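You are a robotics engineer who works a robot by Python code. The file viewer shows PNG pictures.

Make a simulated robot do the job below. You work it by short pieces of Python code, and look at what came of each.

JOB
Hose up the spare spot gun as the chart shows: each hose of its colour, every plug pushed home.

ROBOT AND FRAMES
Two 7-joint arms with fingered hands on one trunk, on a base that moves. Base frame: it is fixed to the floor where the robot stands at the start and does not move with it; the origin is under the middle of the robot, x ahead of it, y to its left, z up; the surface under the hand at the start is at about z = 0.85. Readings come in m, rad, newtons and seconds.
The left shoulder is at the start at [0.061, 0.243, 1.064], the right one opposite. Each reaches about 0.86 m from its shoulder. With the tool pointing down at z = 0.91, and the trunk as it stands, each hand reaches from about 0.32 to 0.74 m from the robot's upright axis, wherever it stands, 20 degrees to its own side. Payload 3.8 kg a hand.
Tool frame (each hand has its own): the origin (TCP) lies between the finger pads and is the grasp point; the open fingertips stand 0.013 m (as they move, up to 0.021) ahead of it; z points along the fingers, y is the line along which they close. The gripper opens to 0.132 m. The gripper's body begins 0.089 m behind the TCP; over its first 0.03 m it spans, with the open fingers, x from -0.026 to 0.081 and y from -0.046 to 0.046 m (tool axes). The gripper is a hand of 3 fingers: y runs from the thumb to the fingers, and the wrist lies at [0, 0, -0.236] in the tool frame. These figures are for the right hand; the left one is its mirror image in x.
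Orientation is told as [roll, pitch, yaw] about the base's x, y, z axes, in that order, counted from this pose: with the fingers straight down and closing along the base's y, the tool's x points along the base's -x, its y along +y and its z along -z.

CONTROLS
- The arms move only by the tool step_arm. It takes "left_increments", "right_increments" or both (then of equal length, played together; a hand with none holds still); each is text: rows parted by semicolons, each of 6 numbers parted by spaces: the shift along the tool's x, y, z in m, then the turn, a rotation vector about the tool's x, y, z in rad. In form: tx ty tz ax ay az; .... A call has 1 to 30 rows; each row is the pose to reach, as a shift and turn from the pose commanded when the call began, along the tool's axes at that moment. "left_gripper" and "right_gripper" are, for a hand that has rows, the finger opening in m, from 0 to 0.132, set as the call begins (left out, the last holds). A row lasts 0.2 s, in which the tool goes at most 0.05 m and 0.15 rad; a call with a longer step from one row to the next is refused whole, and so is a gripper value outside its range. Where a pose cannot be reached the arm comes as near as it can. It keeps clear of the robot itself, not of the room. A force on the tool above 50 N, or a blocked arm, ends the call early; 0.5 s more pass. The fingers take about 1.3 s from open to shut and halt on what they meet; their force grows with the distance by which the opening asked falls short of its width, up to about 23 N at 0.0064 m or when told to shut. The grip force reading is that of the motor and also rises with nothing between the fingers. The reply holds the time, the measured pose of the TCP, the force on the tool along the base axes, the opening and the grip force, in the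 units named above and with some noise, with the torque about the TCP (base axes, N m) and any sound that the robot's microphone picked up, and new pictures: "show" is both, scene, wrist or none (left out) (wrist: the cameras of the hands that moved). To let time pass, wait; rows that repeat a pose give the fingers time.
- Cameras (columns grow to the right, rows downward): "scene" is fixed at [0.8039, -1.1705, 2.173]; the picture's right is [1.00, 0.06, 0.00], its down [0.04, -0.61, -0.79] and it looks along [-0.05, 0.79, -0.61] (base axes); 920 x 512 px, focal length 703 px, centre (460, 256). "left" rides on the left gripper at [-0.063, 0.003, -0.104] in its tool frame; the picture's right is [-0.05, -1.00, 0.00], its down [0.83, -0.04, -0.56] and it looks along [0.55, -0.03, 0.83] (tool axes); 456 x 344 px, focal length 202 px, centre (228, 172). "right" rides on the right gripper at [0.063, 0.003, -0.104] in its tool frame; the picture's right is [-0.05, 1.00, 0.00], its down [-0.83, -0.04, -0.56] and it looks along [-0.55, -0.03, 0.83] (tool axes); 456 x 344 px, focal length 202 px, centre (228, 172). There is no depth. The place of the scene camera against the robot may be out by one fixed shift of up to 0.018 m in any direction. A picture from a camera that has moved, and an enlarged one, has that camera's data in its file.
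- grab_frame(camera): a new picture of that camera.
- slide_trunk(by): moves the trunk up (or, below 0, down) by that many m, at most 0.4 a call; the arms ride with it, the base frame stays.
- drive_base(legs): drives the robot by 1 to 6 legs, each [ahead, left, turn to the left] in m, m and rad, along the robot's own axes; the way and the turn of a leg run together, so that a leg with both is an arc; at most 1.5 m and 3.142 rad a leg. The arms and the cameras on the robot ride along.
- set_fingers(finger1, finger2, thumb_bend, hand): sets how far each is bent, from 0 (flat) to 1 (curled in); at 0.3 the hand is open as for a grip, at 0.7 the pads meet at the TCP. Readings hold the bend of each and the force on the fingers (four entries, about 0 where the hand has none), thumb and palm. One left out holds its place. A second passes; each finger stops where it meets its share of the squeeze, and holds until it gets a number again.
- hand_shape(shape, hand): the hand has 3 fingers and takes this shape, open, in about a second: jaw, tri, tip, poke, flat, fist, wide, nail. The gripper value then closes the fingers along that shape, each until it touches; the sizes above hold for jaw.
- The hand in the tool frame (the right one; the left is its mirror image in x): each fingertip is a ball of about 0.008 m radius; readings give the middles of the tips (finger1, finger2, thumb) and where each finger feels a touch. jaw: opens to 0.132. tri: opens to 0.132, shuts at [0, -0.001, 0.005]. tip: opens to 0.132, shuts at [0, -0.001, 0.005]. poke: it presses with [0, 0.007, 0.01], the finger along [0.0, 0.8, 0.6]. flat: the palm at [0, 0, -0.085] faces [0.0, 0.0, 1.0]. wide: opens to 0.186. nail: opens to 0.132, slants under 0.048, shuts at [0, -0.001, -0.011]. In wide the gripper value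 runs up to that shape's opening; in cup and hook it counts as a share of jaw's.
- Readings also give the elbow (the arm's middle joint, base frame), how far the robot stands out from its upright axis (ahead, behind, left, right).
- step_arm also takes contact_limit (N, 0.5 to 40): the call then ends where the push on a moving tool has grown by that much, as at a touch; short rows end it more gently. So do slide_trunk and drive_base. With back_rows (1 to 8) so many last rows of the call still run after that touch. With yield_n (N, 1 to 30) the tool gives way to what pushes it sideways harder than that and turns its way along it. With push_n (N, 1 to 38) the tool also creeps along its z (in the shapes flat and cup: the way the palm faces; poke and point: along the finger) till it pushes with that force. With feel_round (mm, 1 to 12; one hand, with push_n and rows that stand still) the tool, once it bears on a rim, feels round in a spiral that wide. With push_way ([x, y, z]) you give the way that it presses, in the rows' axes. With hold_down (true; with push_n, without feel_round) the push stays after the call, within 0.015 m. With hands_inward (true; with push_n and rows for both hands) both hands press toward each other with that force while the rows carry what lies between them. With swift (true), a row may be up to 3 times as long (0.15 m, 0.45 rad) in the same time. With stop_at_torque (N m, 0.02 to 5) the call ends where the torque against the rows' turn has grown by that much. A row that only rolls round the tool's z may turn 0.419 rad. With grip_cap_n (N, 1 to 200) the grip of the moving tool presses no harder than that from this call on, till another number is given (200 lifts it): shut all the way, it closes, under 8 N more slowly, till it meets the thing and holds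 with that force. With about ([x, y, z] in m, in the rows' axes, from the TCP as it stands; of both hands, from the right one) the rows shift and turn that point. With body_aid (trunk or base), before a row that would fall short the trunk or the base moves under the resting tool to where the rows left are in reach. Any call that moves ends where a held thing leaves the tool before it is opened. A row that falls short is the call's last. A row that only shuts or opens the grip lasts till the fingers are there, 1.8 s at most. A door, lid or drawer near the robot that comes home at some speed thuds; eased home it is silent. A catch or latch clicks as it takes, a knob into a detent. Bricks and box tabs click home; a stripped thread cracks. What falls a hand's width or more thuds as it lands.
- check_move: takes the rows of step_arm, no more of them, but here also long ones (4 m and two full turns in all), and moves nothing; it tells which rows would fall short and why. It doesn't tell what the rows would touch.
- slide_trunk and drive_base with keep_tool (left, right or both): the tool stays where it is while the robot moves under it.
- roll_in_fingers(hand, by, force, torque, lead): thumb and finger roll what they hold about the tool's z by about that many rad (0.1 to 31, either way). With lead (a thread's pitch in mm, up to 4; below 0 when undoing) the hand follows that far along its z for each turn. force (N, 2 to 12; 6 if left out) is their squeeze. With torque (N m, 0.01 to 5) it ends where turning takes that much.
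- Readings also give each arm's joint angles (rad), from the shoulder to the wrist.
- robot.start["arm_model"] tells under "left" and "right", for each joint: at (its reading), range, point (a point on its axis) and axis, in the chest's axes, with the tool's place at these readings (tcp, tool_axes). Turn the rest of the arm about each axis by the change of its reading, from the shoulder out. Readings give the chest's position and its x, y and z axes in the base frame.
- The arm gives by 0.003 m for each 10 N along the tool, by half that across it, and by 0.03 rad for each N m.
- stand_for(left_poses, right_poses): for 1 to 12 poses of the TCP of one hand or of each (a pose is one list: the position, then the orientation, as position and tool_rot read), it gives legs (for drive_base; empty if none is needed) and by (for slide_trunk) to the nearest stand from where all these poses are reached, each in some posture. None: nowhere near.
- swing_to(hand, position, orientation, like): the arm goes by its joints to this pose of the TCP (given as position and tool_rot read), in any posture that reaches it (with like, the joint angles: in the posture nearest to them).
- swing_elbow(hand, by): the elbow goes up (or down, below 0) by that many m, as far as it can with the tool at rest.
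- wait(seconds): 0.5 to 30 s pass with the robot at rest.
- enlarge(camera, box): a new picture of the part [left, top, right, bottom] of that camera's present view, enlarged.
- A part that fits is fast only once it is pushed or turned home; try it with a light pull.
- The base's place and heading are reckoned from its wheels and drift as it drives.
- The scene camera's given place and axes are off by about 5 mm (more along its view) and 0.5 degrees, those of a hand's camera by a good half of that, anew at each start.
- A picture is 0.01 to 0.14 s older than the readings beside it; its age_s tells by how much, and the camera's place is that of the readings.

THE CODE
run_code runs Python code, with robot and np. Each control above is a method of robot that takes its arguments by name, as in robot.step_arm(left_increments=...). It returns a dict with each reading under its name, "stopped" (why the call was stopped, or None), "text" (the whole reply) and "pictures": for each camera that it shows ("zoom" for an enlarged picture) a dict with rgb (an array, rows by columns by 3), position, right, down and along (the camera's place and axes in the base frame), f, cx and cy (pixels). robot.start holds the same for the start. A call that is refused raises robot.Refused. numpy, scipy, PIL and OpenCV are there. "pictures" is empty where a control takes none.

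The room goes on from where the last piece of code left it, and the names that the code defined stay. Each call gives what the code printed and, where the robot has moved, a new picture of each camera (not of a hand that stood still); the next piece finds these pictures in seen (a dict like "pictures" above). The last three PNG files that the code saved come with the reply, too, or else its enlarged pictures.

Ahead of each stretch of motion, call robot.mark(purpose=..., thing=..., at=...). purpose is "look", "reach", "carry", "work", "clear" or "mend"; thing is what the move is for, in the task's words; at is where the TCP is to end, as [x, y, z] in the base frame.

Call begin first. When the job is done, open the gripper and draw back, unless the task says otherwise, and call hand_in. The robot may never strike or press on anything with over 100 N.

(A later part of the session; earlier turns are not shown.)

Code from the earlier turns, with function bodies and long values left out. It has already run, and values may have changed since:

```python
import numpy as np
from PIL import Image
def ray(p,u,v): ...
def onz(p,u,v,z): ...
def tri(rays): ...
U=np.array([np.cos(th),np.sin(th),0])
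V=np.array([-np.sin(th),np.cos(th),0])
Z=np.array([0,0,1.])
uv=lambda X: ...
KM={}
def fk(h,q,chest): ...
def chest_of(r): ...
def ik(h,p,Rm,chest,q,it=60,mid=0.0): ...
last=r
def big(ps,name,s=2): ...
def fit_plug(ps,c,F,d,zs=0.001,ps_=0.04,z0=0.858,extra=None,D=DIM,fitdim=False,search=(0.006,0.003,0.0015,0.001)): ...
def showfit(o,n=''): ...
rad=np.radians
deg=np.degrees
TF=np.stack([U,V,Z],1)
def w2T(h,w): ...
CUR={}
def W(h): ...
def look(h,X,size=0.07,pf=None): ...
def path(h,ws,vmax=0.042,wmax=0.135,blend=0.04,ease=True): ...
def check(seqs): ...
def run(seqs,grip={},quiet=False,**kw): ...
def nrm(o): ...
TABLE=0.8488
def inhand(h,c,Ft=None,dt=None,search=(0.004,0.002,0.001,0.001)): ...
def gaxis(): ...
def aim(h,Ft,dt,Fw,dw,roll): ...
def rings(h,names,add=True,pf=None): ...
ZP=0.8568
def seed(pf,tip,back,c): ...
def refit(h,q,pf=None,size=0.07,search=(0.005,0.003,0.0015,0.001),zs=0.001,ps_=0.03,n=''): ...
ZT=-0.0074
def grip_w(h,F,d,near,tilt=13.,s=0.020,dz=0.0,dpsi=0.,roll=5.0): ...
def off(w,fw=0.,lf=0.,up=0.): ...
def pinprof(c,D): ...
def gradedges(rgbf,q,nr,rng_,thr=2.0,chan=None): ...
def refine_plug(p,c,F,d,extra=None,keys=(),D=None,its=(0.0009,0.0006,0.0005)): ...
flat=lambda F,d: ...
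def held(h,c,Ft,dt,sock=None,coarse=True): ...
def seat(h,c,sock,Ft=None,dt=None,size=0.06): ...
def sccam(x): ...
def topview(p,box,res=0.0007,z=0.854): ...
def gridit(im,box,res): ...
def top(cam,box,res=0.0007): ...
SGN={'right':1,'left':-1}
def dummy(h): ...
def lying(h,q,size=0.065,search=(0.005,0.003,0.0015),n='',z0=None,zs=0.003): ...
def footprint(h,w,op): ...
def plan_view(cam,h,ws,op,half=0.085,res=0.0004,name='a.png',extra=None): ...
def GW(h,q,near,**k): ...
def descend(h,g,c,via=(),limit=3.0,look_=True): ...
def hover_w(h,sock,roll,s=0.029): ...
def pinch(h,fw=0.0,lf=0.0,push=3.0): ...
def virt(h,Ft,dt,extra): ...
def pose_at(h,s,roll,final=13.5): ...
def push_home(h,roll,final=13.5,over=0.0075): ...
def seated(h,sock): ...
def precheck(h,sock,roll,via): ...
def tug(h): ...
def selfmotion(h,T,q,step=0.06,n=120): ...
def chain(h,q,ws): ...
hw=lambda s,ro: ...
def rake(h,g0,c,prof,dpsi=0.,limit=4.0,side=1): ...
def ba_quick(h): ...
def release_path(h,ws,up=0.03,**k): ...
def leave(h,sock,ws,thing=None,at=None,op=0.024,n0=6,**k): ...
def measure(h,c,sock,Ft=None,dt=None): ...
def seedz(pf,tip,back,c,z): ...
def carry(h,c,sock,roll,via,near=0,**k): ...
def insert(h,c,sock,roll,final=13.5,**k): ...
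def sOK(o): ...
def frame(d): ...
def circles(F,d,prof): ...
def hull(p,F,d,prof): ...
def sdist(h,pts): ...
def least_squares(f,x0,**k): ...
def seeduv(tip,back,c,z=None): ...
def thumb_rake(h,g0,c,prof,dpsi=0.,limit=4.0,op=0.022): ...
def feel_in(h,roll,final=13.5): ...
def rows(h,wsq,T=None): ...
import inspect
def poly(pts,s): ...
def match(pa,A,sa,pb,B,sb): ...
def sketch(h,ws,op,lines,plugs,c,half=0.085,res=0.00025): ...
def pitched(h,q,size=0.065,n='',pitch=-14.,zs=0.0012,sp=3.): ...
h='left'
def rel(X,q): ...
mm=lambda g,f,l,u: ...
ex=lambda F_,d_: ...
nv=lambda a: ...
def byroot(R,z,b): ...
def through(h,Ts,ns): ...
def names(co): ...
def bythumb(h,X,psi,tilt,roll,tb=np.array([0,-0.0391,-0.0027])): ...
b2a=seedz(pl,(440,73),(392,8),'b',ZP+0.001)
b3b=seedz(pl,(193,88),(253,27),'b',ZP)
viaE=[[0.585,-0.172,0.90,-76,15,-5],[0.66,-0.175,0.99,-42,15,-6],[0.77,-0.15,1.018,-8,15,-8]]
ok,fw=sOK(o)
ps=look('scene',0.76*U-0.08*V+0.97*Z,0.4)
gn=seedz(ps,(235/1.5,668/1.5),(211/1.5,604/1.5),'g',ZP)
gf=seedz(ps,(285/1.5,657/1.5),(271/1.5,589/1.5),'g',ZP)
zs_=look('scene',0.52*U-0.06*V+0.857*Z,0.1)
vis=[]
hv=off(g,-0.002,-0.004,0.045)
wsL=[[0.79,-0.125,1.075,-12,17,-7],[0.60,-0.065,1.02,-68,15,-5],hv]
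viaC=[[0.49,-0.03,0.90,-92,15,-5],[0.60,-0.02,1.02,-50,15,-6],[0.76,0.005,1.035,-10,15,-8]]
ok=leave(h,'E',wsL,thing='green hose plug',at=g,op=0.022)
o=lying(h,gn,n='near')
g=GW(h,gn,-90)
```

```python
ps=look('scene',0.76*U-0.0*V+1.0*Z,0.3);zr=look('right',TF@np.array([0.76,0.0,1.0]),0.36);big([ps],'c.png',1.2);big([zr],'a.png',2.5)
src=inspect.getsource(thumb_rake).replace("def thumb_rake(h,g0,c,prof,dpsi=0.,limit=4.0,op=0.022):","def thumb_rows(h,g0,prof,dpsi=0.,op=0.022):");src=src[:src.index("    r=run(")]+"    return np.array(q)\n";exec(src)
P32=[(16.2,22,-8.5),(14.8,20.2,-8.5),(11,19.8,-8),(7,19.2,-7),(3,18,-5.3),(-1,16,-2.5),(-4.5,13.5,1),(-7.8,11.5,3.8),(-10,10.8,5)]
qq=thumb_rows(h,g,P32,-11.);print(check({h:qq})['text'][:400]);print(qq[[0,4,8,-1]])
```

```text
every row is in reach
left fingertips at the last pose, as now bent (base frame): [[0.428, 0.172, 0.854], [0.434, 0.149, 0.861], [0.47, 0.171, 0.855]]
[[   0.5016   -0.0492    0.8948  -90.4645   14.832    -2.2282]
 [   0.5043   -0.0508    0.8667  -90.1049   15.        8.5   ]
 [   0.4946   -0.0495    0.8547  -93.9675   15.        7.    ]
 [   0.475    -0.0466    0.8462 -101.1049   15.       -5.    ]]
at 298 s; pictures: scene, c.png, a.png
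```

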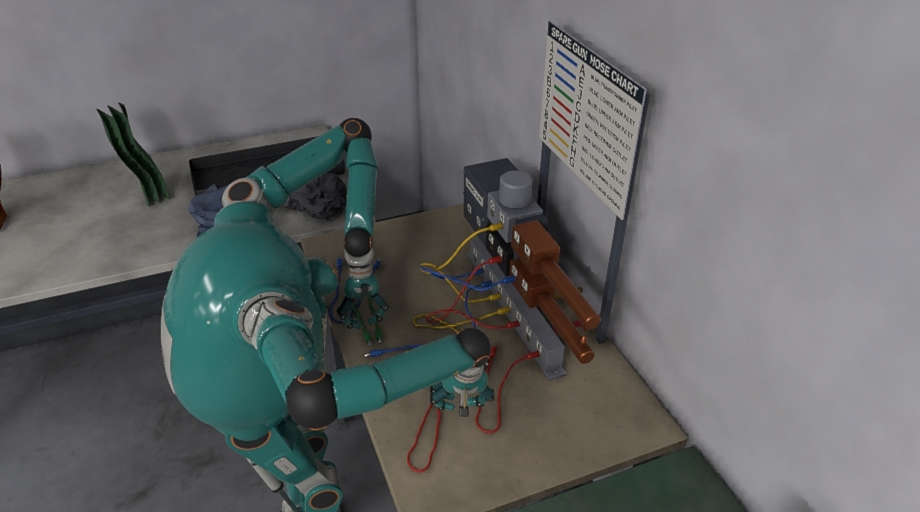

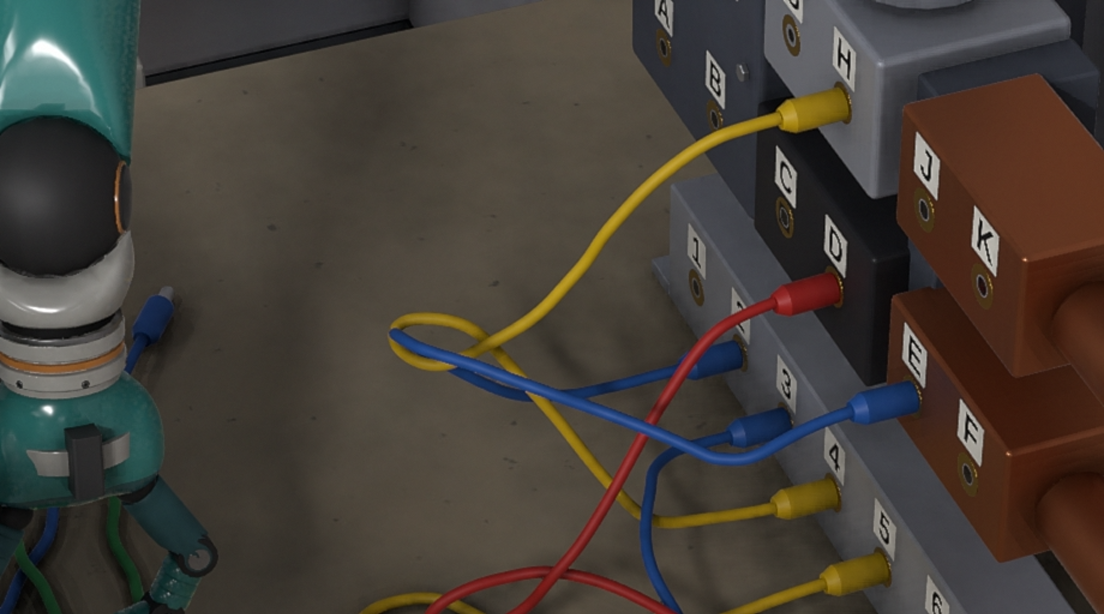

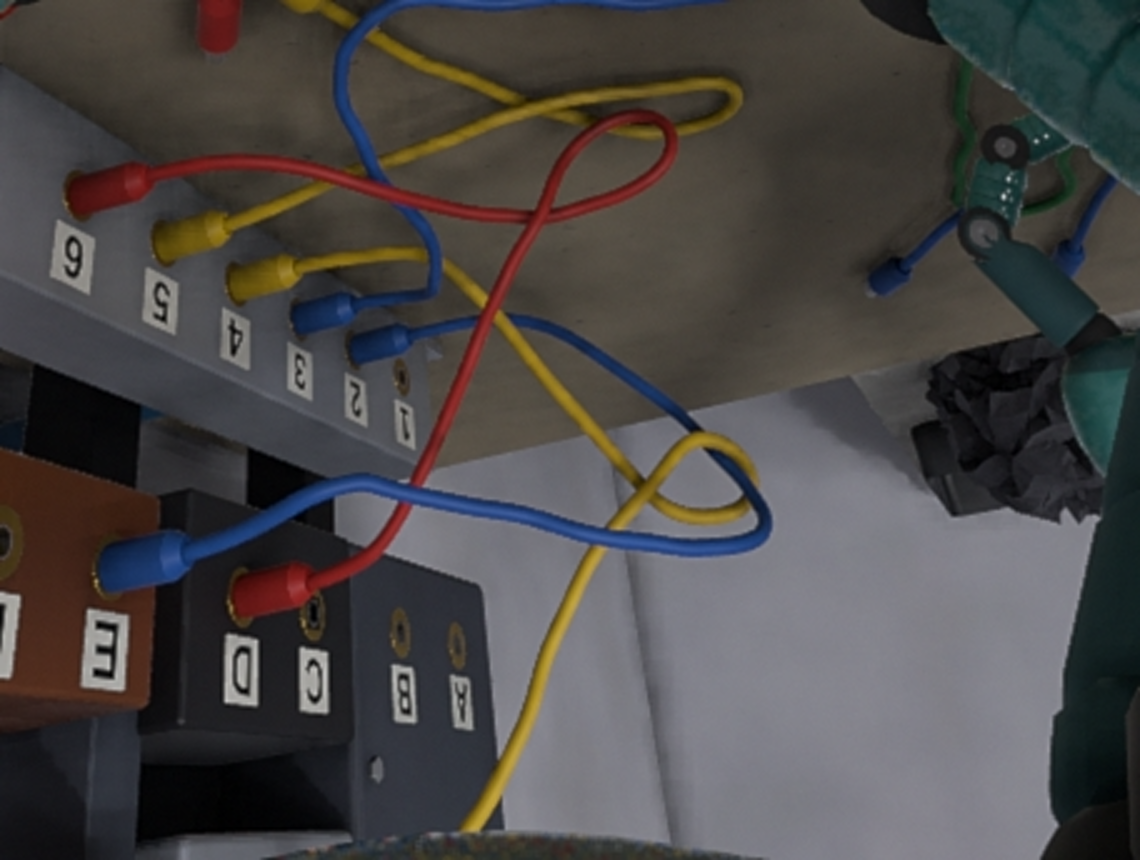

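```python
print('yellow');match(zr,[(470,825),(510,755),(540,680),(565,605),(600,550),(650,490),(700,440),(750,475),(735,515),(680,512)],2.5,ps,[(780,120),(720,137),(660,177),(610,230),(580,275),(540,315),(490,345),(440,366),(405,357),(393,335),(420,318),(470,325),(500,352)],1.2)
print('blue');match(zr,[(250,527),(350,485),(450,505),(560,530),(660,548),(740,547),(768,522)],2.5,ps,[(850,412),(800,430),(750,457),(715,460),(640,425),(560,393),(480,365),(420,347),(393,335)],1.2)
```

```text
yellow
[470. 825.] [([0.8, -0.036, 1.092], np.float64(0.1))]
[510. 755.] [([0.783, -0.035, 1.074], np.float64(0.1))]
[540. 680.] [([0.769, -0.033, 1.053], np.float64(0.0))]
[565. 605.] [([0.758, -0.024, 1.03], np.float64(0.1))]
[600. 550.] [([0.742, -0.022, 1.014], np.float64(0.1))]
[650. 490.] [([0.72, -0.011, 0.995], np.float64(0.0)), ([0.724, 0.002, 0.992], np.float64(0.1))]
[700. 440.] [([0.7, 0.008, 0.976], np.float64(0.1)), ([0.711, 0.058, 0.964], np.float64(0.2))]
[750. 475.] [([0.684, 0.019, 0.991], np.float64(0.0))]
[735. 515.] [([0.683, -0.033, 1.013], np.float64(0.1)), ([0.692, 0.007, 1.006], np.float64(0.1))]
[680. 512.] [([0.705, -0.029, 1.008], np.float64(0.1)), ([0.713, 0.002, 1.002], np.float64(0.1))]
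blue
[250. 527.] [([0.833, -0.136, 1.006], np.float64(0.1))]
[350. 485.] [([0.793, -0.136, 1.0], np.float64(0.1))]
[450. 505.] [([0.766, -0.111, 1.007], np.float64(0.1))]
[560. 530.] [([0.736, -0.085, 1.017], np.float64(0.1))]
[660. 548.] [([0.707, -0.062, 1.024], np.float64(0.0))]
[740. 547.] [([0.683, -0.037, 1.024], np.float64(0.1))]
[768. 522.] [([0.676, -0.009, 1.013], np.float64(0.0))]
at 298 s; pictures: none, as the robot has not moved
```

```python
viaC=[[0.482,-0.04,0.895,-99,15,-5],[0.57,0.06,1.02,-55,15,-6],[0.72,0.105,1.035,-18,15,-8],[0.82,0.06,1.015,-5,16,-9]]
if precheck(h,'C',-9,[qq[-1]]+viaC):
    robot.mark(purpose='reach',thing='green hose plug',at=list(w2T(h,qq[-1])[0]))
    o=thumb_rake(h,g,'g',P32,-11.);ok,fw=sOK(o);print(ok,fw)
    ok=ok and pinch(h,fw) and carry(h,'g','C',-9,viaC) and insert(h,'g','C',-9)
    print(ok)
ps=look('scene',0.70*U+0.05*V+0.95*Z,0.5);big([ps],'c.png',1.5)
```

```text
every row is in reach
t=301.0 left w= [  0.4926  -0.0474   0.8539 -95.2363  15.2094   6.1795] F(uvz) [-0.   0.1  0.5] width 0.0226 grip 0.0 fing [0.0, 0.0, 0.1, 0.1, 0.0, 0.1]
   >> stopped in row 12 (left hand): the force on the tool changed by as much as was asked; the commanded pose now lies on the row's line, as far along as the tool got ["left joints allow a turn about the tool's z of: [6.283, -1.571]", "stopped in row 12 (left hand): the force on the tool changed by as much as was asked; the commanded pose now lies on the row's line, as far along as the tool got"]
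   off plan (uvz mm) [17.6 -0.8  4.2]
held F uvz [ 0.4918 -0.0706  0.8547] yaw_t -97.4 pitch -0.5 (130, 37, 8, 'sd z 0.3 pitch 0.3')
   in tool [ 0.0225 -0.0014  0.0055] tilt 15.5 yaw 2.2
   s=26.4
False 0.003
False
at 301 s; pictures: scene, left, a.png, c.png
```

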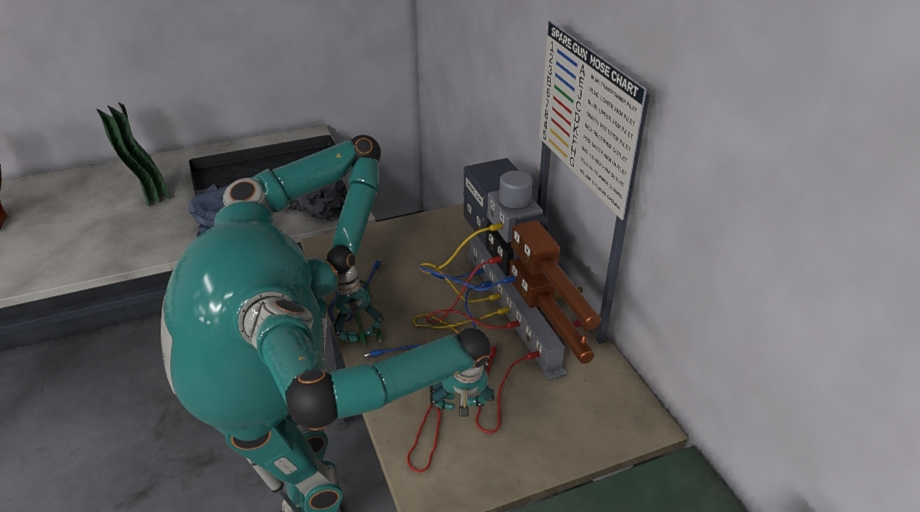

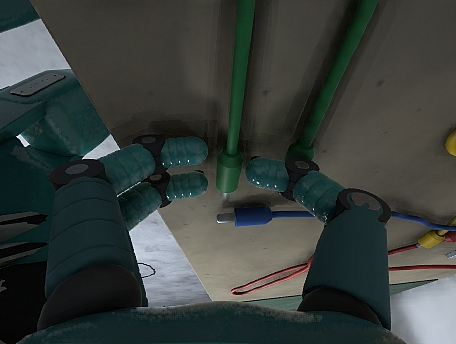

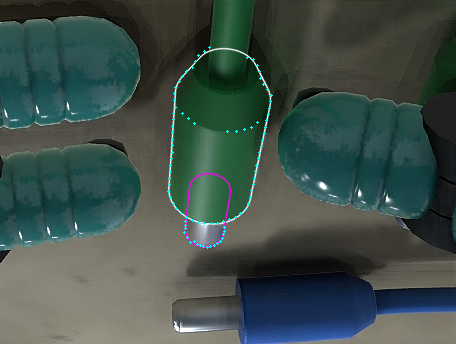

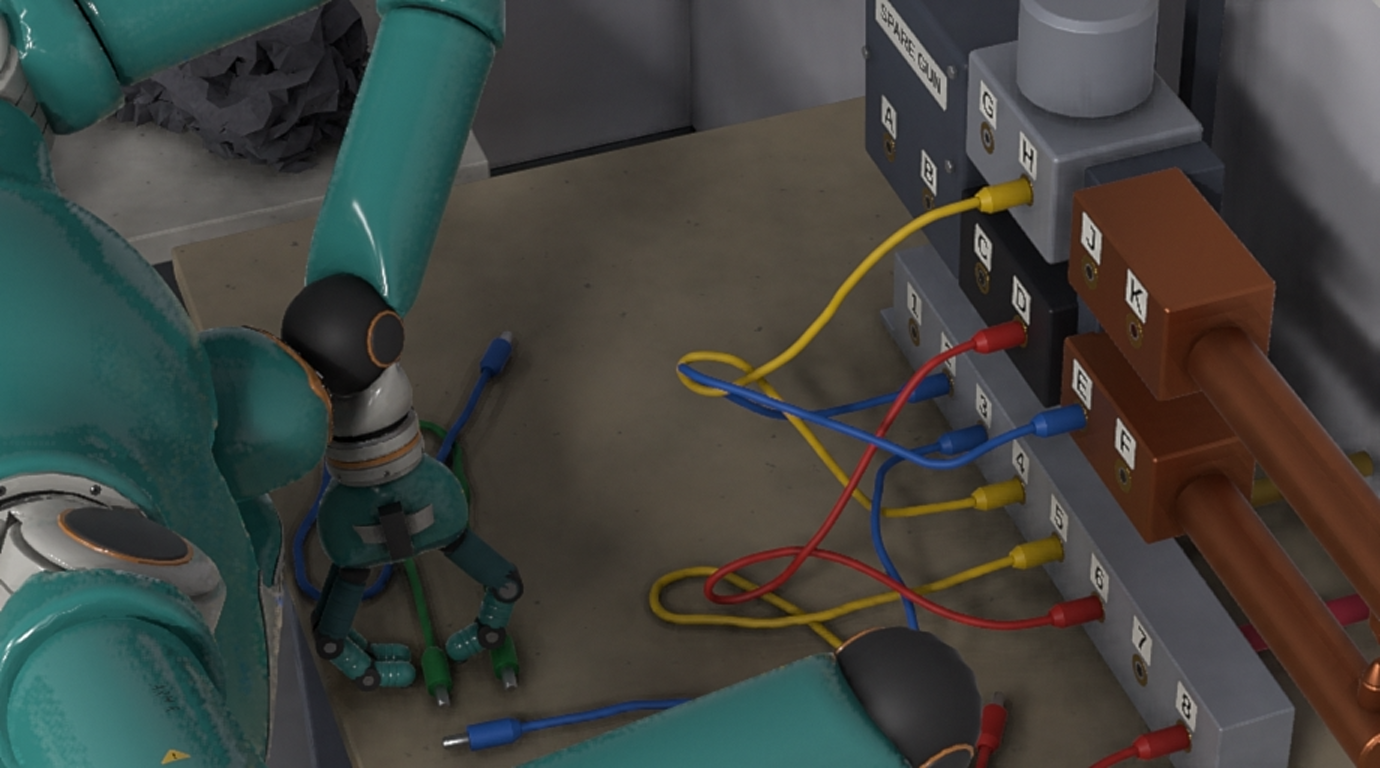

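```python
P2=[(1,18.3,-3,0.8),(-2.5,16.2,0.3,1.5),(-5.8,13.6,3.2,2),(-8.5,11.7,4.8,2.5),(-10.5,10.8,5,2.5)]
g2=g+[0,0,0,-5,0,0];g2=g.copy()
def mkthumb(h,g0,e,hh,ro,fw,dpsi,op=0.022):
    sg=SGN[h];tb=np.array([0,-op/2-0.0096,-0.0123]);pt_,Rt_=w2T(h,g0);ax=pt_+Rt_@np.array([0,-0.001,ZT]);tb0=pt_+Rt_@tb
    a=rad(g0[3]);lf=TF@np.array([-np.sin(a),np.cos(a),0])*sg;fd=TF@np.array([np.cos(a),np.sin(a),0]);e0=(ax-tb0)@lf
    w=g0.copy();w[5]=sg*ro;w[3]+=dpsi;X=tb0+lf*(e0-e/1000)+fd*fw/1000;X[2]=TABLE+0.001+hh/1000;w[:3]=TF.T@(X-w2T(h,w)[1]@tb);return w
qq=[mkthumb(h,g,*p_,dp) for p_,dp in zip(P2,(-6.5,-8,-10,-11.5,-12.5))];end=mkthumb(h,g,-10.5,10.0,5,2.5,-12.5);qq+=[end+[0,0,u/1000,0,0,0] for u in(-0.7,-1.8,-2.8,-3.6)]
r=run({h:qq},contact_limit=4.0);print('   off plan (uvz mm)',np.round((W(h)-end)[:3]*1000,1))
o=held(h,'g',np.array([0.019,-0.004,-0.002]),np.array([0.966,0,0.259]));big(o['vis'],'a.png',1);ok,fw=sOK(o);print(ok,fw)
ok=ok and pinch(h,fw) and carry(h,'g','C',-9,viaC) and insert(h,'g','C',-9)
print(ok)
ps=look('scene',0.70*U+0.05*V+0.95*Z,0.5);big([ps],'c.png',1.5)
```

```text
t=303.5 left w= [   0.4745   -0.0475    0.85   -102.3306   14.8264   -4.9788] F(uvz) [-0.5  0.3  1.3] width 0.0226 grip 0.1 fing [1.2, 0.0, 0.0, 0.0, 0.6, 0.1]
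   >> stopped in row 9 (left hand): the force on the tool changed by as much as was asked; the commanded pose now lies on the row's line, as far along as the tool got ['left_touch: [[-0.0161, 0.0146, -0.003], -, [-0.005, -0.023, -0.0043]]', "left joints allow a turn about the tool's z of: [6.109, -1.222]", "stopped in row 9 (left hand): the force on the tool changed by as much as was asked; the commanded pose now lies on the row's line, as far along as the tool got"]
   off plan (uvz mm) [-0.   1.   0.3]
held F uvz [ 0.4745 -0.0658  0.8558] yaw_t -105.1 pitch -1.6 (120, 36, 8, 'sd z 0.2 pitch 0.3')
   in tool [ 0.0188 -0.0034 -0.0013] tilt 16.6 yaw 2.6
True 0.00037369634982498123
t=304.7 left w= [   0.4745   -0.0473    0.8496 -102.2963   14.8425   -4.9441] F(uvz) [-0.1  0.3 -0.1] width 0.0118 grip 16.4 fing [6.1, 7.0, 0.0, 0.0, 13.1, 0.0]
   >> None ['left_mean force: [-0.52, -0.25, 1.11]', 'left_touch: [[-0.0092, 0.0069, -0.0124], [0.0137, 0.0065, -0.0072], [0.0013, -0.0082, -0.0113]]', 'right_mean force: [0.14, 0.2, 0.13]', "left joints allow a turn about the tool's z of: [6.109, -1.222]"]
t=308.7 left w= [ 0.8414  0.0085  1.0025 -2.8452 17.1257 -8.9106] F(uvz) [ 0.3 -0.3 -0.4] width 0.0088 grip 16.3 fing [6.2, 6.7, 0.0, 0.1, 13.7, 0.1]
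   >> None ['left_touch: [[-0.009, 0.0061, -0.0107], [0.0128, 0.0063, -0.0061], [0.0004, -0.0086, -0.0111]]', "left joints allow a turn about the tool's z of: [5.585, -0.873]"]
held F uvz [0.8594 0.0108 1.0086] yaw_t -0.2 pitch 1.6 (53, 37, 9, 'sd z 0.3 pitch 0.3')
   in tool [ 0.019  -0.0023 -0.0009] tilt 15.2 yaw -2.4
   ring off(vz mm) [-0.1  0. ] r 0.01029 q 0.84
   tip-socket (uvz mm) [-14.   -2.5  -0.5]
t=310.6 left w= [ 0.8625  0.0114  1.0037 -2.2902 15.6558 -9.2315] F(uvz) [-4.7 -1.1 -1.5] width 0.0086 grip 23.2 fing [8.6, 8.7, 0.0, 0.0, 17.3, 0.1]
   >> None ['left_touch: [[-0.0095, 0.0056, -0.0115], [0.0117, 0.0062, -0.0048], [-0.0005, -0.0089, -0.0097]]', "left joints allow a turn about the tool's z of: [5.411, -1.047]"]
   body 8.8 mm from the ring
t=312.4 left w= [ 0.8744  0.0121  1.0022 -2.1851 15.4253 -9.1461] F(uvz) [-17.    1.9  -0.8] width 0.0088 grip 22.9 fing [11.1, 11.5, 0.0, 0.1, 22.8, 0.1]
   >> None ['left_touch: [[-0.0099, 0.0058, -0.0109], [0.0118, 0.0061, -0.006], [0.0011, -0.0092, -0.0086]]', "left joints allow a turn about the tool's z of: [5.411, -1.047]", 'heard: snap']
t=313.4 left w= [ 0.8733  0.0109  1.0027 -2.1233 15.7576 -9.3202] F(uvz) [ 5.4 -0.9 -2.9] width 0.0086 grip 22.9 fing [8.2, 10.6, 0.1, 0.0, 20.0, 0.0]
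   >> None ['left_mean force: [2.48, 1.38, -2.9]', 'left_touch: [[-0.0088, 0.0065, -0.0112], [0.0114, 0.0065, -0.0058], [0.0011, -0.0092, -0.0096]]', 'right_mean force: [-0.21, -0.23, -0.08]', "left joints allow a turn about the tool's z of: [5.411, -1.047]"]
   pull 2.8 N, hand came back 1.2 mm
RESULT True
True
at 313 s; pictures: scene, left, a.png, c.png
```

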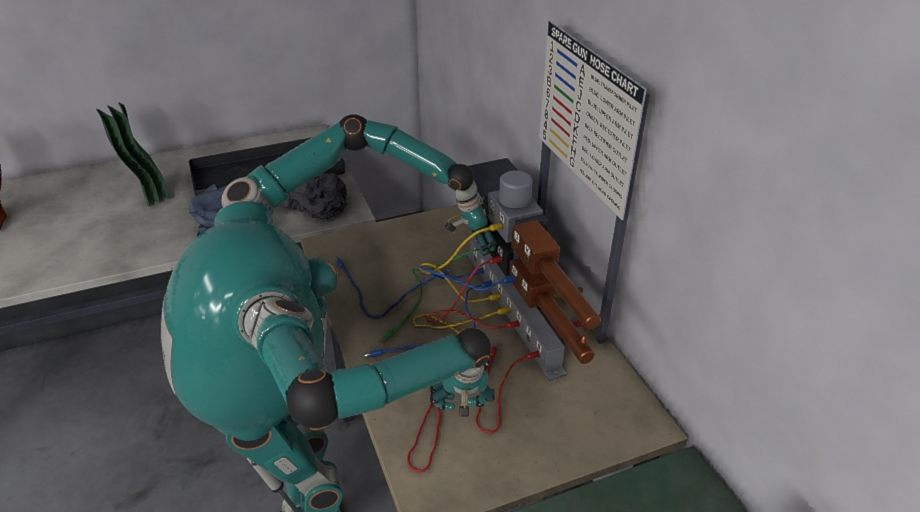

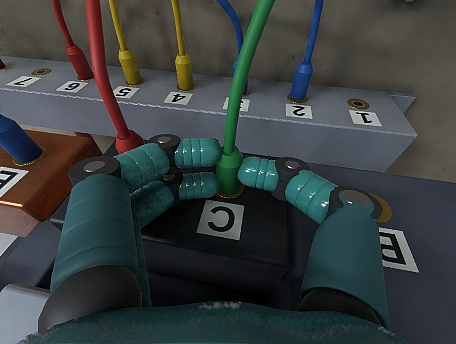

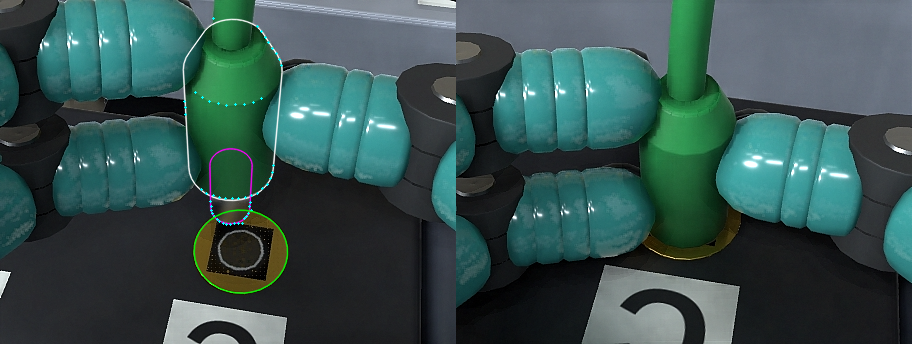

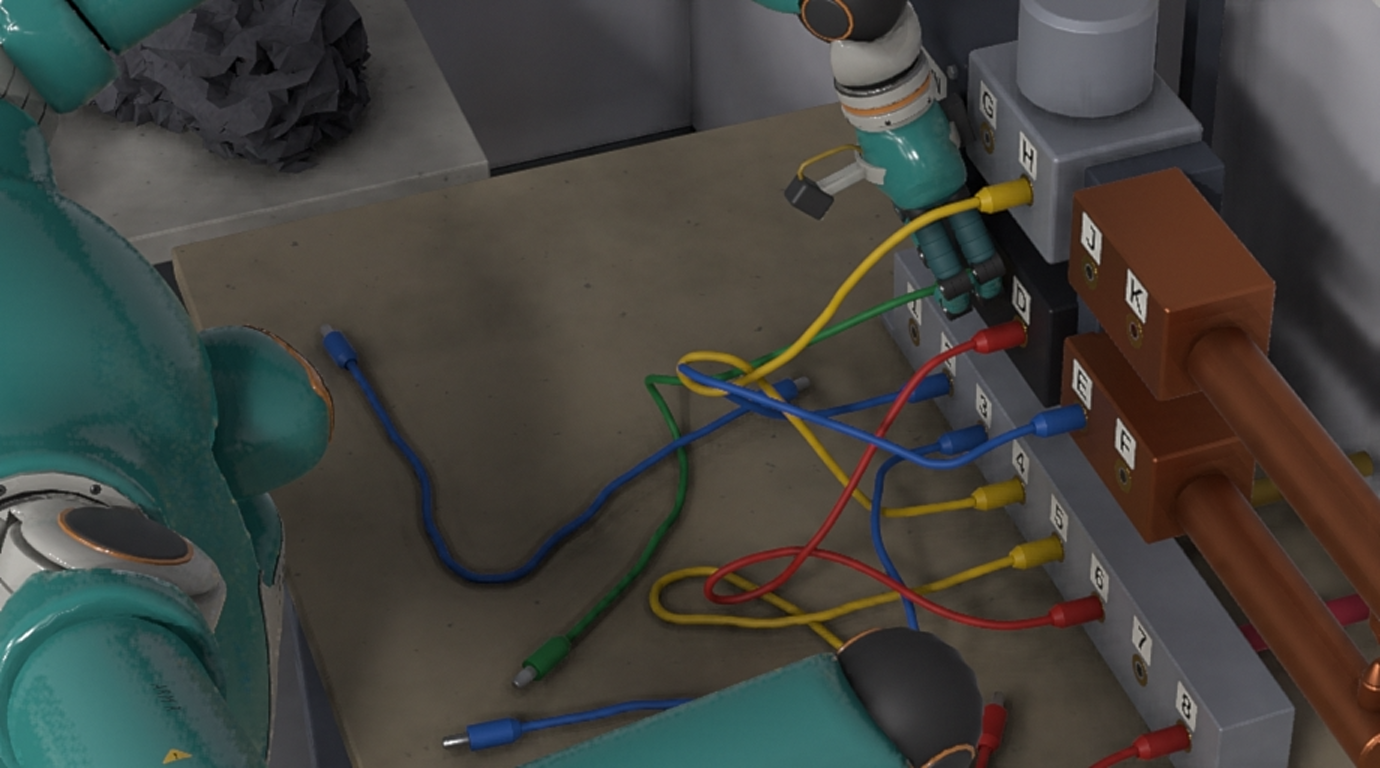

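```python
ps=look('scene',0.74*U+0.08*V+0.92*Z,0.26);zr=look('right',TF@np.array([0.74,0.08,0.92]),0.3);big([ps],'c.png',1.5);big([zr],'a.png',2.5)
```

```text
at 313 s; pictures: c.png, a.png
```

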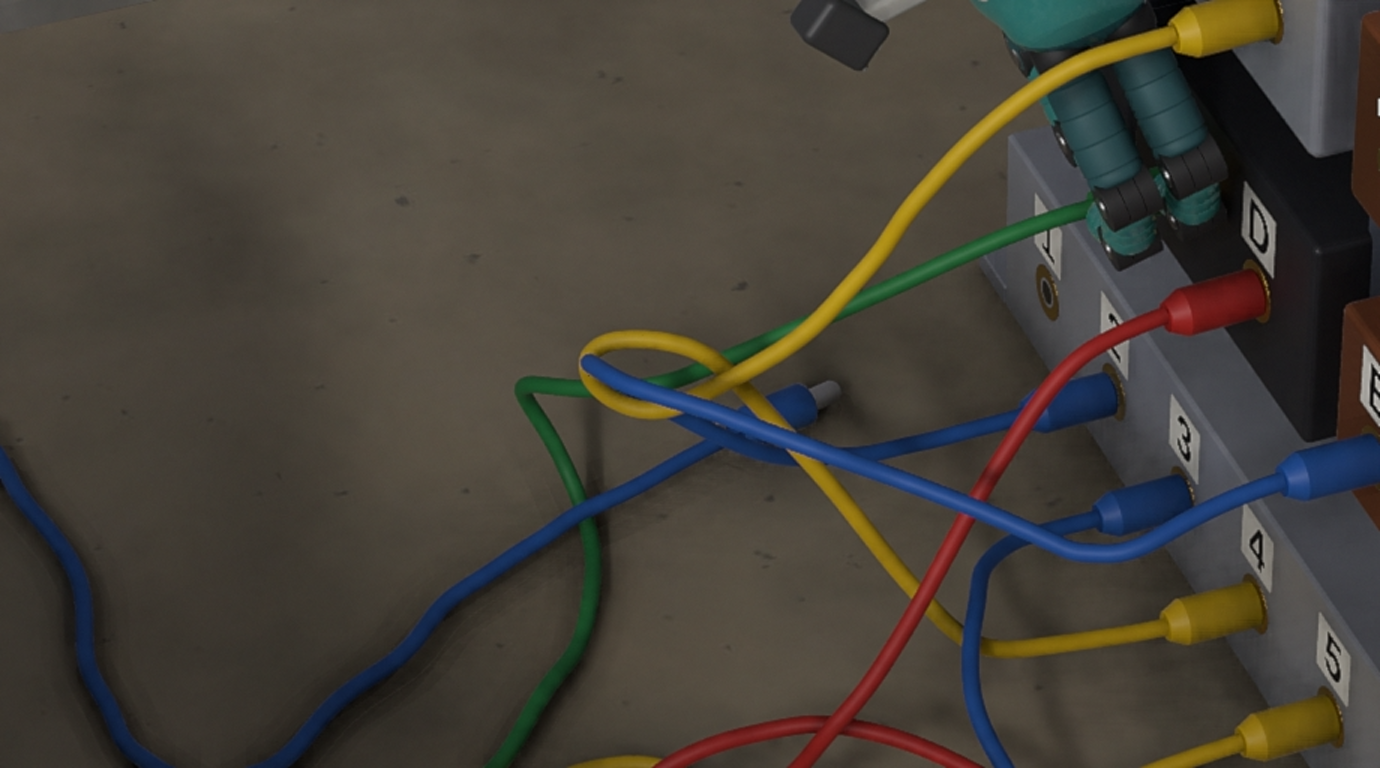

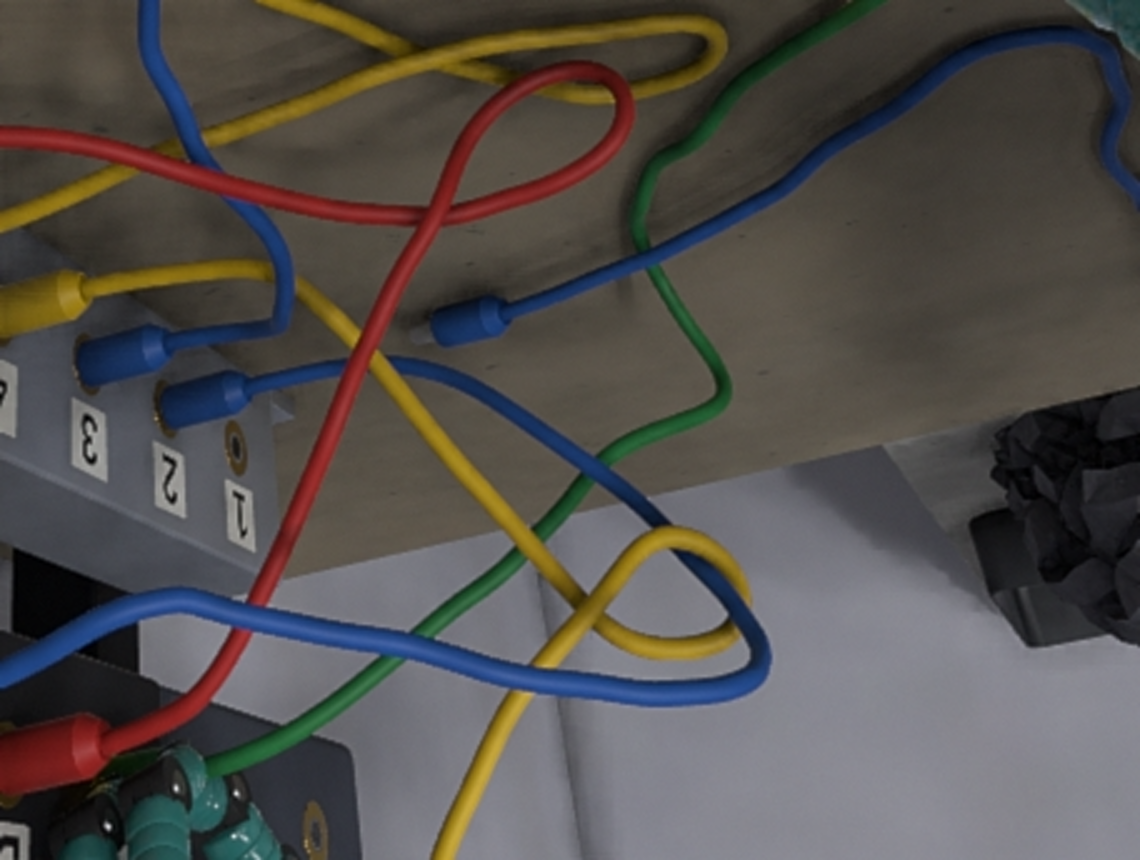

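```python
print('green');match(zr,[(240,760),(330,707),(440,622),(530,542),(610,455),(680,425),(724,390),(690,325),(650,262)],2.5,ps,[(1090,208),(1010,235),(930,270),(840,310),(760,345),(690,375),(620,387),(560,386),(523,387),(545,430),(570,475),(590,530)],1.5)
print('blue2');match(zr,[(330,372),(420,370),(510,412),(600,470),(660,522),(720,580)],2.5,ps,[(1025,418),(930,440),(860,455),(790,455),(730,440),(680,418),(630,390),(590,362)],1.5)
Tt,e_=tri([ray(zr,412/2.5,335/2.5),ray(ps,838/1.5,390/1.5)]);Bb,e2_=tri([ray(zr,510/2.5,312/2.5),ray(ps,742/1.5,430/1.5)]);print(uv(Tt),uv(Bb),e_,e2_)
b1b=seedz(zr,(412/2.5,335/2.5),(510/2.5,312/2.5),'b',ZP);print(uv(b1b['F']),deg(np.arctan2(b1b['d']@V,b1b['d']@U)))
for a in[(590,520),(440,605),(340,700)]:print(uv(onz(ps,a[0]/1.5,a[1]/1.5,0.853)))
```

```text
green
[240. 760.] [([0.841, 0.011, 1.01], np.float64(0.1))]
[330. 707.] [([0.813, 0.016, 1.0], np.float64(0.0))]
[440. 622.] [([0.778, 0.027, 0.981], np.float64(0.0))]
[530. 542.] [([0.75, 0.042, 0.961], np.float64(0.0))]
[610. 455.] [([0.725, 0.07, 0.934], np.float64(0.1))]
[680. 425.] [([0.703, 0.087, 0.925], np.float64(0.1))]
[724. 390.] [([0.69, 0.111, 0.91], np.float64(0.6))]
[690. 325.] [([0.705, 0.16, 0.869], np.float64(0.1))]
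[650. 262.] [([0.726, 0.216, 0.82], np.float64(0.0)), ([0.713, 0.15, 0.845], np.float64(0.0))]
blue2
[330. 372.] [([0.819, 0.058, 0.888], np.float64(0.1))]
[420. 370.] [([0.782, 0.052, 0.898], np.float64(0.1))]
[510. 412.] [([0.748, 0.038, 0.923], np.float64(0.1))]
[600. 470.] [([0.72, 0.031, 0.948], np.float64(0.0))]
[660. 522.] [([0.703, 0.026, 0.968], np.float64(0.0))]
[720. 580.] [([0.688, 0.021, 0.988], np.float64(0.0))]
[0.8125 0.1333 0.8554] [0.768  0.1167 0.8624] [np.float64(0.0010318935166001516), np.float64(0.0010318935166001124)] [np.float64(0.0031099564267818647), np.float64(0.0031099564267816765)]
[0.7976 0.1302 0.8568] -2.94929685691578
[0.709  0.1006 0.853 ]
[0.6468 0.077  0.853 ]
[0.6009 0.0434 0.853 ]
at 313 s; pictures: none, as the robot has not moved
```

```python
b1b['d']=TF@np.array([np.cos(rad(10)),np.sin(rad(10)),0]);gL=GW('left',b1b,0);gR=GW('right',b3b,-185);print(gL,gR)
qL=release_path('left',[[0.83,0.065,1.045,0,16,-8],[0.785,0.145,0.985,8,15,-5],off(gL,-0.004,0.002,0.045)])
qR=path('right',[[0.56,-0.30,1.0,-60,12,5],[0.53,-0.15,0.95,-165,15,5],off(gR,-0.003,0,0.042)]);print(len(qL),len(qR))
n_=max(len(qL),len(qR));pad=lambda q,n:np.r_[q,np.repeat(q[-1:],n-len(q),0)]
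t=check({'left':pad(qL,n_),'right':pad(qR,n_)})['text'];print(t[:600])
```

```text
[ 0.7798  0.1254  0.8498 10.     15.     -5.    ] [   0.5145   -0.1192    0.8498 -184.7523   15.        5.    ]
12 35
right hand would fall short: row 20, 21, 22, 23, 24, 25, 26, 27, 28, 29, 30 (row 20: joint 1, 2 at its end (1 is at the shoulder); short by 0.015 m and 0.14 rad; another posture of the arm reaches the last pose; with body_aid the robot looks for a place from which the rows are in reach)
left fingertips at the last pose, as now bent (base frame): [[0.641, 0.431, 0.906], [0.661, 0.444, 0.911], [0.636, 0.458, 0.907]]
right fingertips at the last pose, as now bent (base frame): [[0.539, 0.102, 0.901], [0.517, 0.094, 0.907], [0.515, 0.135, 0.902]]
at 313 s; pictures: scene
```

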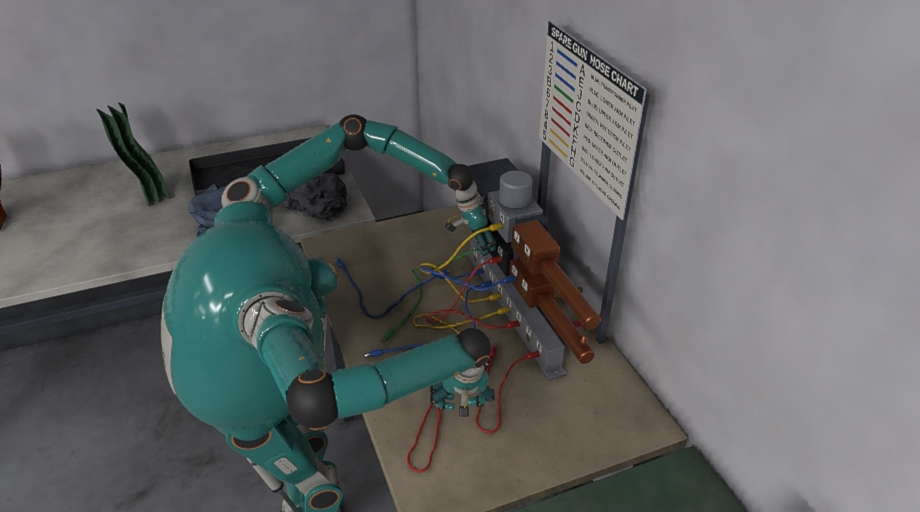

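```python
ch=chest_of(last);hR='right';qn=np.array(last['right_joint angles'])
wJ=hover_w(hR,'J',5,0.0);print(wJ)
hvR=off(gR,-0.003,0,0.10);rs=np.random.default_rng(0);sol=[]
for k in range(60):
    q0_=KM[hR]['lo']+rs.random(7)*(KM[hR]['hi']-KM[hR]['lo']);q_,e_,mg=ik(hR,*w2T(hR,hvR),ch,q0_,it=80,mid=0.15)
    if e_<1e-3 and mg>0.1 and not any(np.abs(q_-s[0]).max()<0.3 for s in sol):sol.append((q_,mg))
for s in sorted(sol,key=lambda s:-s[1]):print(np.round(s[0],2),'%.2f'%s[1],np.round(uv(fk(hR,s[0],ch)[2][3]),2))
print('now',qn)
sm=selfmotion(hR,CUR[hR],qn)
for sg in sm:
    for x in sm[sg][::8]:print(sg,np.round(x[0],2),np.round(x[1],2),'%.2f'%x[2])
```

```text
[ 0.8688 -0.1344  1.1151  3.174  11.2484  5.    ]
[ 1.67  0.8  -1.34  2.16 -1.28  1.51  0.2 ] 0.36 [ 0.59 -0.4   1.2 ]
[ 2.06  0.81 -1.77  2.16 -1.09  1.15  0.06] 0.36 [ 0.58 -0.37  1.31]
[ 2.44  0.65 -2.19  2.15  2.4  -0.81  2.89] 0.11 [ 0.54 -0.3   1.4 ]
now [ 1.258  1.983 -1.127  1.885  2.162 -1.368 -2.59 ]
1 [ 1.3   1.98 -1.17  1.89  2.16 -1.37 -2.59] [ 0.3  -0.6   1.29] 0.42
1 [ 1.65  1.98 -1.5   1.89  2.12 -1.39 -2.58] [ 0.3  -0.6   1.28] 0.43
1 [ 1.99  1.98 -1.83  1.89  2.09 -1.4  -2.57] [ 0.3  -0.6   1.28] 0.44
1 [ 2.33  1.99 -2.17  1.88  2.05 -1.42 -2.56] [ 0.3  -0.6   1.27] 0.40
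1 [ 2.68  2.01 -2.49  1.86  2.02 -1.45 -2.54] [ 0.3  -0.6   1.26] 0.08
-1 [ 1.22  1.98 -1.08  1.88  2.17 -1.37 -2.59] [ 0.3  -0.6   1.29] 0.41
-1 [ 0.87  2.   -0.76  1.87  2.2  -1.34 -2.61] [ 0.3  -0.59  1.29] 0.39
-1 [ 0.52  2.04 -0.45  1.85  2.26 -1.3  -2.65] [ 0.3  -0.59  1.31] 0.36
-1 [ 0.2   2.2  -0.28  1.83  2.44 -1.18 -2.78] [ 0.31 -0.56  1.35] 0.22
at 313 s; pictures: none, as the robot has not moved
```

```python
viaJ=[[0.52,-0.122,0.90,-182,15,5],[0.60,-0.20,1.04,-110,12,5],[0.74,-0.17,1.125,-25,13,5]]
wG=hover_w(hR,'G',-2,0.0);w7=hover_w(hR,'7',5,0.0);wF=hover_w(hR,'F',5,0.0);wK=hover_w(hR,'K',5,0.0)
seqR=[hvR,gR]+viaJ+[wJ,[0.76,-0.22,1.0,-60,15,5],[0.762,-0.215,0.85,-87,15,5],[0.72,-0.15,1.1,-50,15,3],wG,[0.7,-0.2,1.1,20,15,5],[0.61,-0.27,0.85,85,15,5],w7]
for q_ in ([2.06,0.81,-1.77,2.16,-1.09,1.15,0.06],[2.44,0.65,-2.19,2.15,2.4,-0.81,2.89]):
    print('---');chain(hR,np.array(q_),seqR)
```

```text
---
[   0.52   -0.12    0.95 -184.75   15.      5.  ] [ 1.91  0.82 -1.6   2.16 -1.18  1.29  0.13] margin 0.35 err 0.0000 elbow [ 0.58 -0.39  1.27]
[   0.51   -0.12    0.85 -184.75   15.      5.  ] [ 1.67  0.72 -1.66  2.1  -1.45  1.24  0.17] margin 0.36 err 0.0000 elbow [ 0.6  -0.38  1.19]
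[   0.52   -0.12    0.9  -182.     15.      5.  ] [ 1.77  0.77 -1.6   2.13 -1.33  1.3   0.11] margin 0.38 err 0.0000 elbow [ 0.59 -0.39  1.22]
[   0.6    -0.2     1.04 -110.     12.      5.  ] [ 2.16  1.03 -1.65  2.14 -1.21  1.5  -1.33] margin 0.37 err 0.0000 elbow [ 0.53 -0.43  1.34]
[  0.74  -0.17   1.12 -25.    13.     5.  ] [ 1.98  0.99 -1.28  1.74 -1.42  1.62 -3.  ] margin 0.00 err 0.0198 elbow [ 0.55 -0.43  1.31]
[ 0.87 -0.13  1.12  3.17 11.25  5.  ] [ 1.89  0.65 -1.15  0.99 -1.55  1.63 -3.  ] margin 0.00 err 0.2481 elbow [ 0.6  -0.34  1.26]
[  0.76  -0.22   1.   -60.    15.     5.  ] [ 1.95  0.97 -1.63  1.76 -1.55  1.42 -2.48] margin 0.00 err 0.2043 elbow [ 0.56 -0.43  1.29]
[  0.76  -0.22   0.85 -87.    15.     5.  ] [ 1.72  0.75 -1.72  1.55 -1.68  1.33 -1.99] margin 0.58 err 0.0000 elbow [ 0.6  -0.39  1.2 ]
[  0.72  -0.15   1.1  -50.    15.     3.  ] [ 2.18  0.88 -1.57  1.75 -1.33  1.55 -2.57] margin 0.44 err 0.0000 elbow [ 0.55 -0.38  1.35]
[ 0.87  0.02  1.11  3.16 10.86 -2.  ] [ 2.12  0.07 -1.29  0.26 -1.53  1.63 -3.  ] margin 0.00 err 0.2907 elbow [ 0.56 -0.14  1.27]
[ 0.7 -0.2  1.1 20.  15.   5. ] [ 1.5   1.06 -0.72  1.97 -1.52  1.75 -3.  ] margin 0.00 err 0.2482 elbow [ 0.54 -0.49  1.2 ]
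[ 0.61 -0.27  0.85 85.   15.    5.  ] [ 1.    1.3  -1.01  2.11 -1.6   1.23 -3.  ] margin 0.00 err 0.5519 elbow [ 0.45 -0.57  1.13]
[ 0.87 -0.23  0.88  3.17 11.25  5.  ] [ 1.56  0.83 -1.43  1.22 -1.57  1.15 -3.  ] margin 0.00 err 0.5199 elbow [ 0.58 -0.42  1.17]
---
[   0.52   -0.12    0.95 -184.75   15.      5.  ] [ 2.46  0.63 -2.21  2.15  2.43 -0.8   2.87] margin 0.13 err 0.0000 elbow [ 0.54 -0.3   1.4 ]
[   0.51   -0.12    0.85 -184.75   15.      5.  ] [ 2.33  0.38 -2.38  2.08  2.42 -0.5   2.83] margin 0.14 err 0.0000 elbow [ 0.57 -0.23  1.35]
[   0.52   -0.12    0.9  -182.     15.      5.  ] [ 2.38  0.52 -2.28  2.12  2.38 -0.67  2.83] margin 0.17 err 0.0000 elbow [ 0.55 -0.27  1.38]
[   0.6    -0.2     1.04 -110.     12.      5.  ] [ 2.17  1.03 -1.66  2.14  1.93 -1.5   1.81] margin 0.22 err 0.0000 elbow [ 0.53 -0.43  1.35]
[  0.74  -0.17   1.12 -25.    13.     5.  ] [ 2.15  1.02 -1.52  1.74  1.82 -1.47  0.03] margin 0.41 err 0.0000 elbow [ 0.54 -0.43  1.35]
[ 0.87 -0.13  1.12  3.17 11.25  5.  ] [ 2.02  0.68 -1.45  0.99  1.84 -1.49 -0.88] margin 0.51 err 0.0000 elbow [ 0.59 -0.34  1.3 ]
[  0.76  -0.22   1.   -60.    15.     5.  ] [ 1.96  0.97 -1.64  1.76  1.6  -1.42  0.67] margin 0.55 err 0.0000 elbow [ 0.56 -0.43  1.29]
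[  0.76  -0.22   0.85 -87.    15.     5.  ] [ 1.68  0.75 -1.67  1.55  1.43 -1.37  1.15] margin 0.60 err 0.0000 elbow [ 0.59 -0.39  1.19]
[  0.72  -0.15   1.1  -50.    15.     3.  ] [ 2.2   0.88 -1.6   1.75  1.82 -1.53  0.57] margin 0.48 err 0.0000 elbow [ 0.55 -0.38  1.35]
[ 0.87  0.02  1.11  3.16 10.86 -2.  ] [ 2.15  0.01 -1.48  0.14  1.8  -1.63 -1.06] margin 0.10 err 0.0156 elbow [ 0.56 -0.12  1.27]
[ 0.7 -0.2  1.1 20.  15.   5. ] [ 1.81 -0.4  -1.67  0.03  1.47 -1.78 -3.  ] margin 0.00 err 0.5860 elbow [ 0.5  -0.05  1.13]
[ 0.61 -0.27  0.85 85.   15.    5.  ] [ 1.89 -0.4  -1.57  0.03  1.55 -1.66 -3.  ] margin 0.00 err 0.5644 elbow [ 0.5  -0.05  1.15]
[ 0.87 -0.23  0.88  3.17 11.25  5.  ] [ 2.03 -0.4  -1.39  0.03  1.7  -1.74 -3.  ] margin 0.00 err 0.6881 elbow [ 0.49 -0.04  1.19]
at 313 s; pictures: none, as the robot has not moved
```

```python
h='left';ok=leave(h,'C',[[0.83,0.065,1.045,0,16,-8],[0.785,0.145,0.985,8,15,-5],off(gL,-0.004,0.002,0.045)],thing='blue hose plug for socket 1',at=gL,op=0.022)
o=lying(h,b1b,0.07,search=(0.007,0.004,0.002),n='b1b');g=GW(h,b1b,0);print(g)
plan_view(h,h,[g],0.022,name='b.png',extra=o['vis'][0])
ps=look('scene',0.74*U+0.08*V+0.92*Z,0.3);big([ps],'c.png',1.2)
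```

```text
t=316.3 left w= [ 0.776   0.1269  0.8961  9.826  14.8896 -4.6404] F(uvz) [0.2 0.  0.5] width 0.0207 grip 0.0 fing [0.1, 0.0, 0.0, 0.0, 0.1, 0.0]
   >> None ["left joints allow a turn about the tool's z of: [5.934, -0.175]"]
b1b F uvz [0.7992 0.1288 0.8568] yaw_t 22.1 pitch -7.1 (130, 46, 11, 'sd z 0.4 pitch 0.3')
[ 0.7827  0.1203  0.8498 22.1056 15.     -5.    ]
at 316 s; pictures: scene, left, b.png, c.png
```

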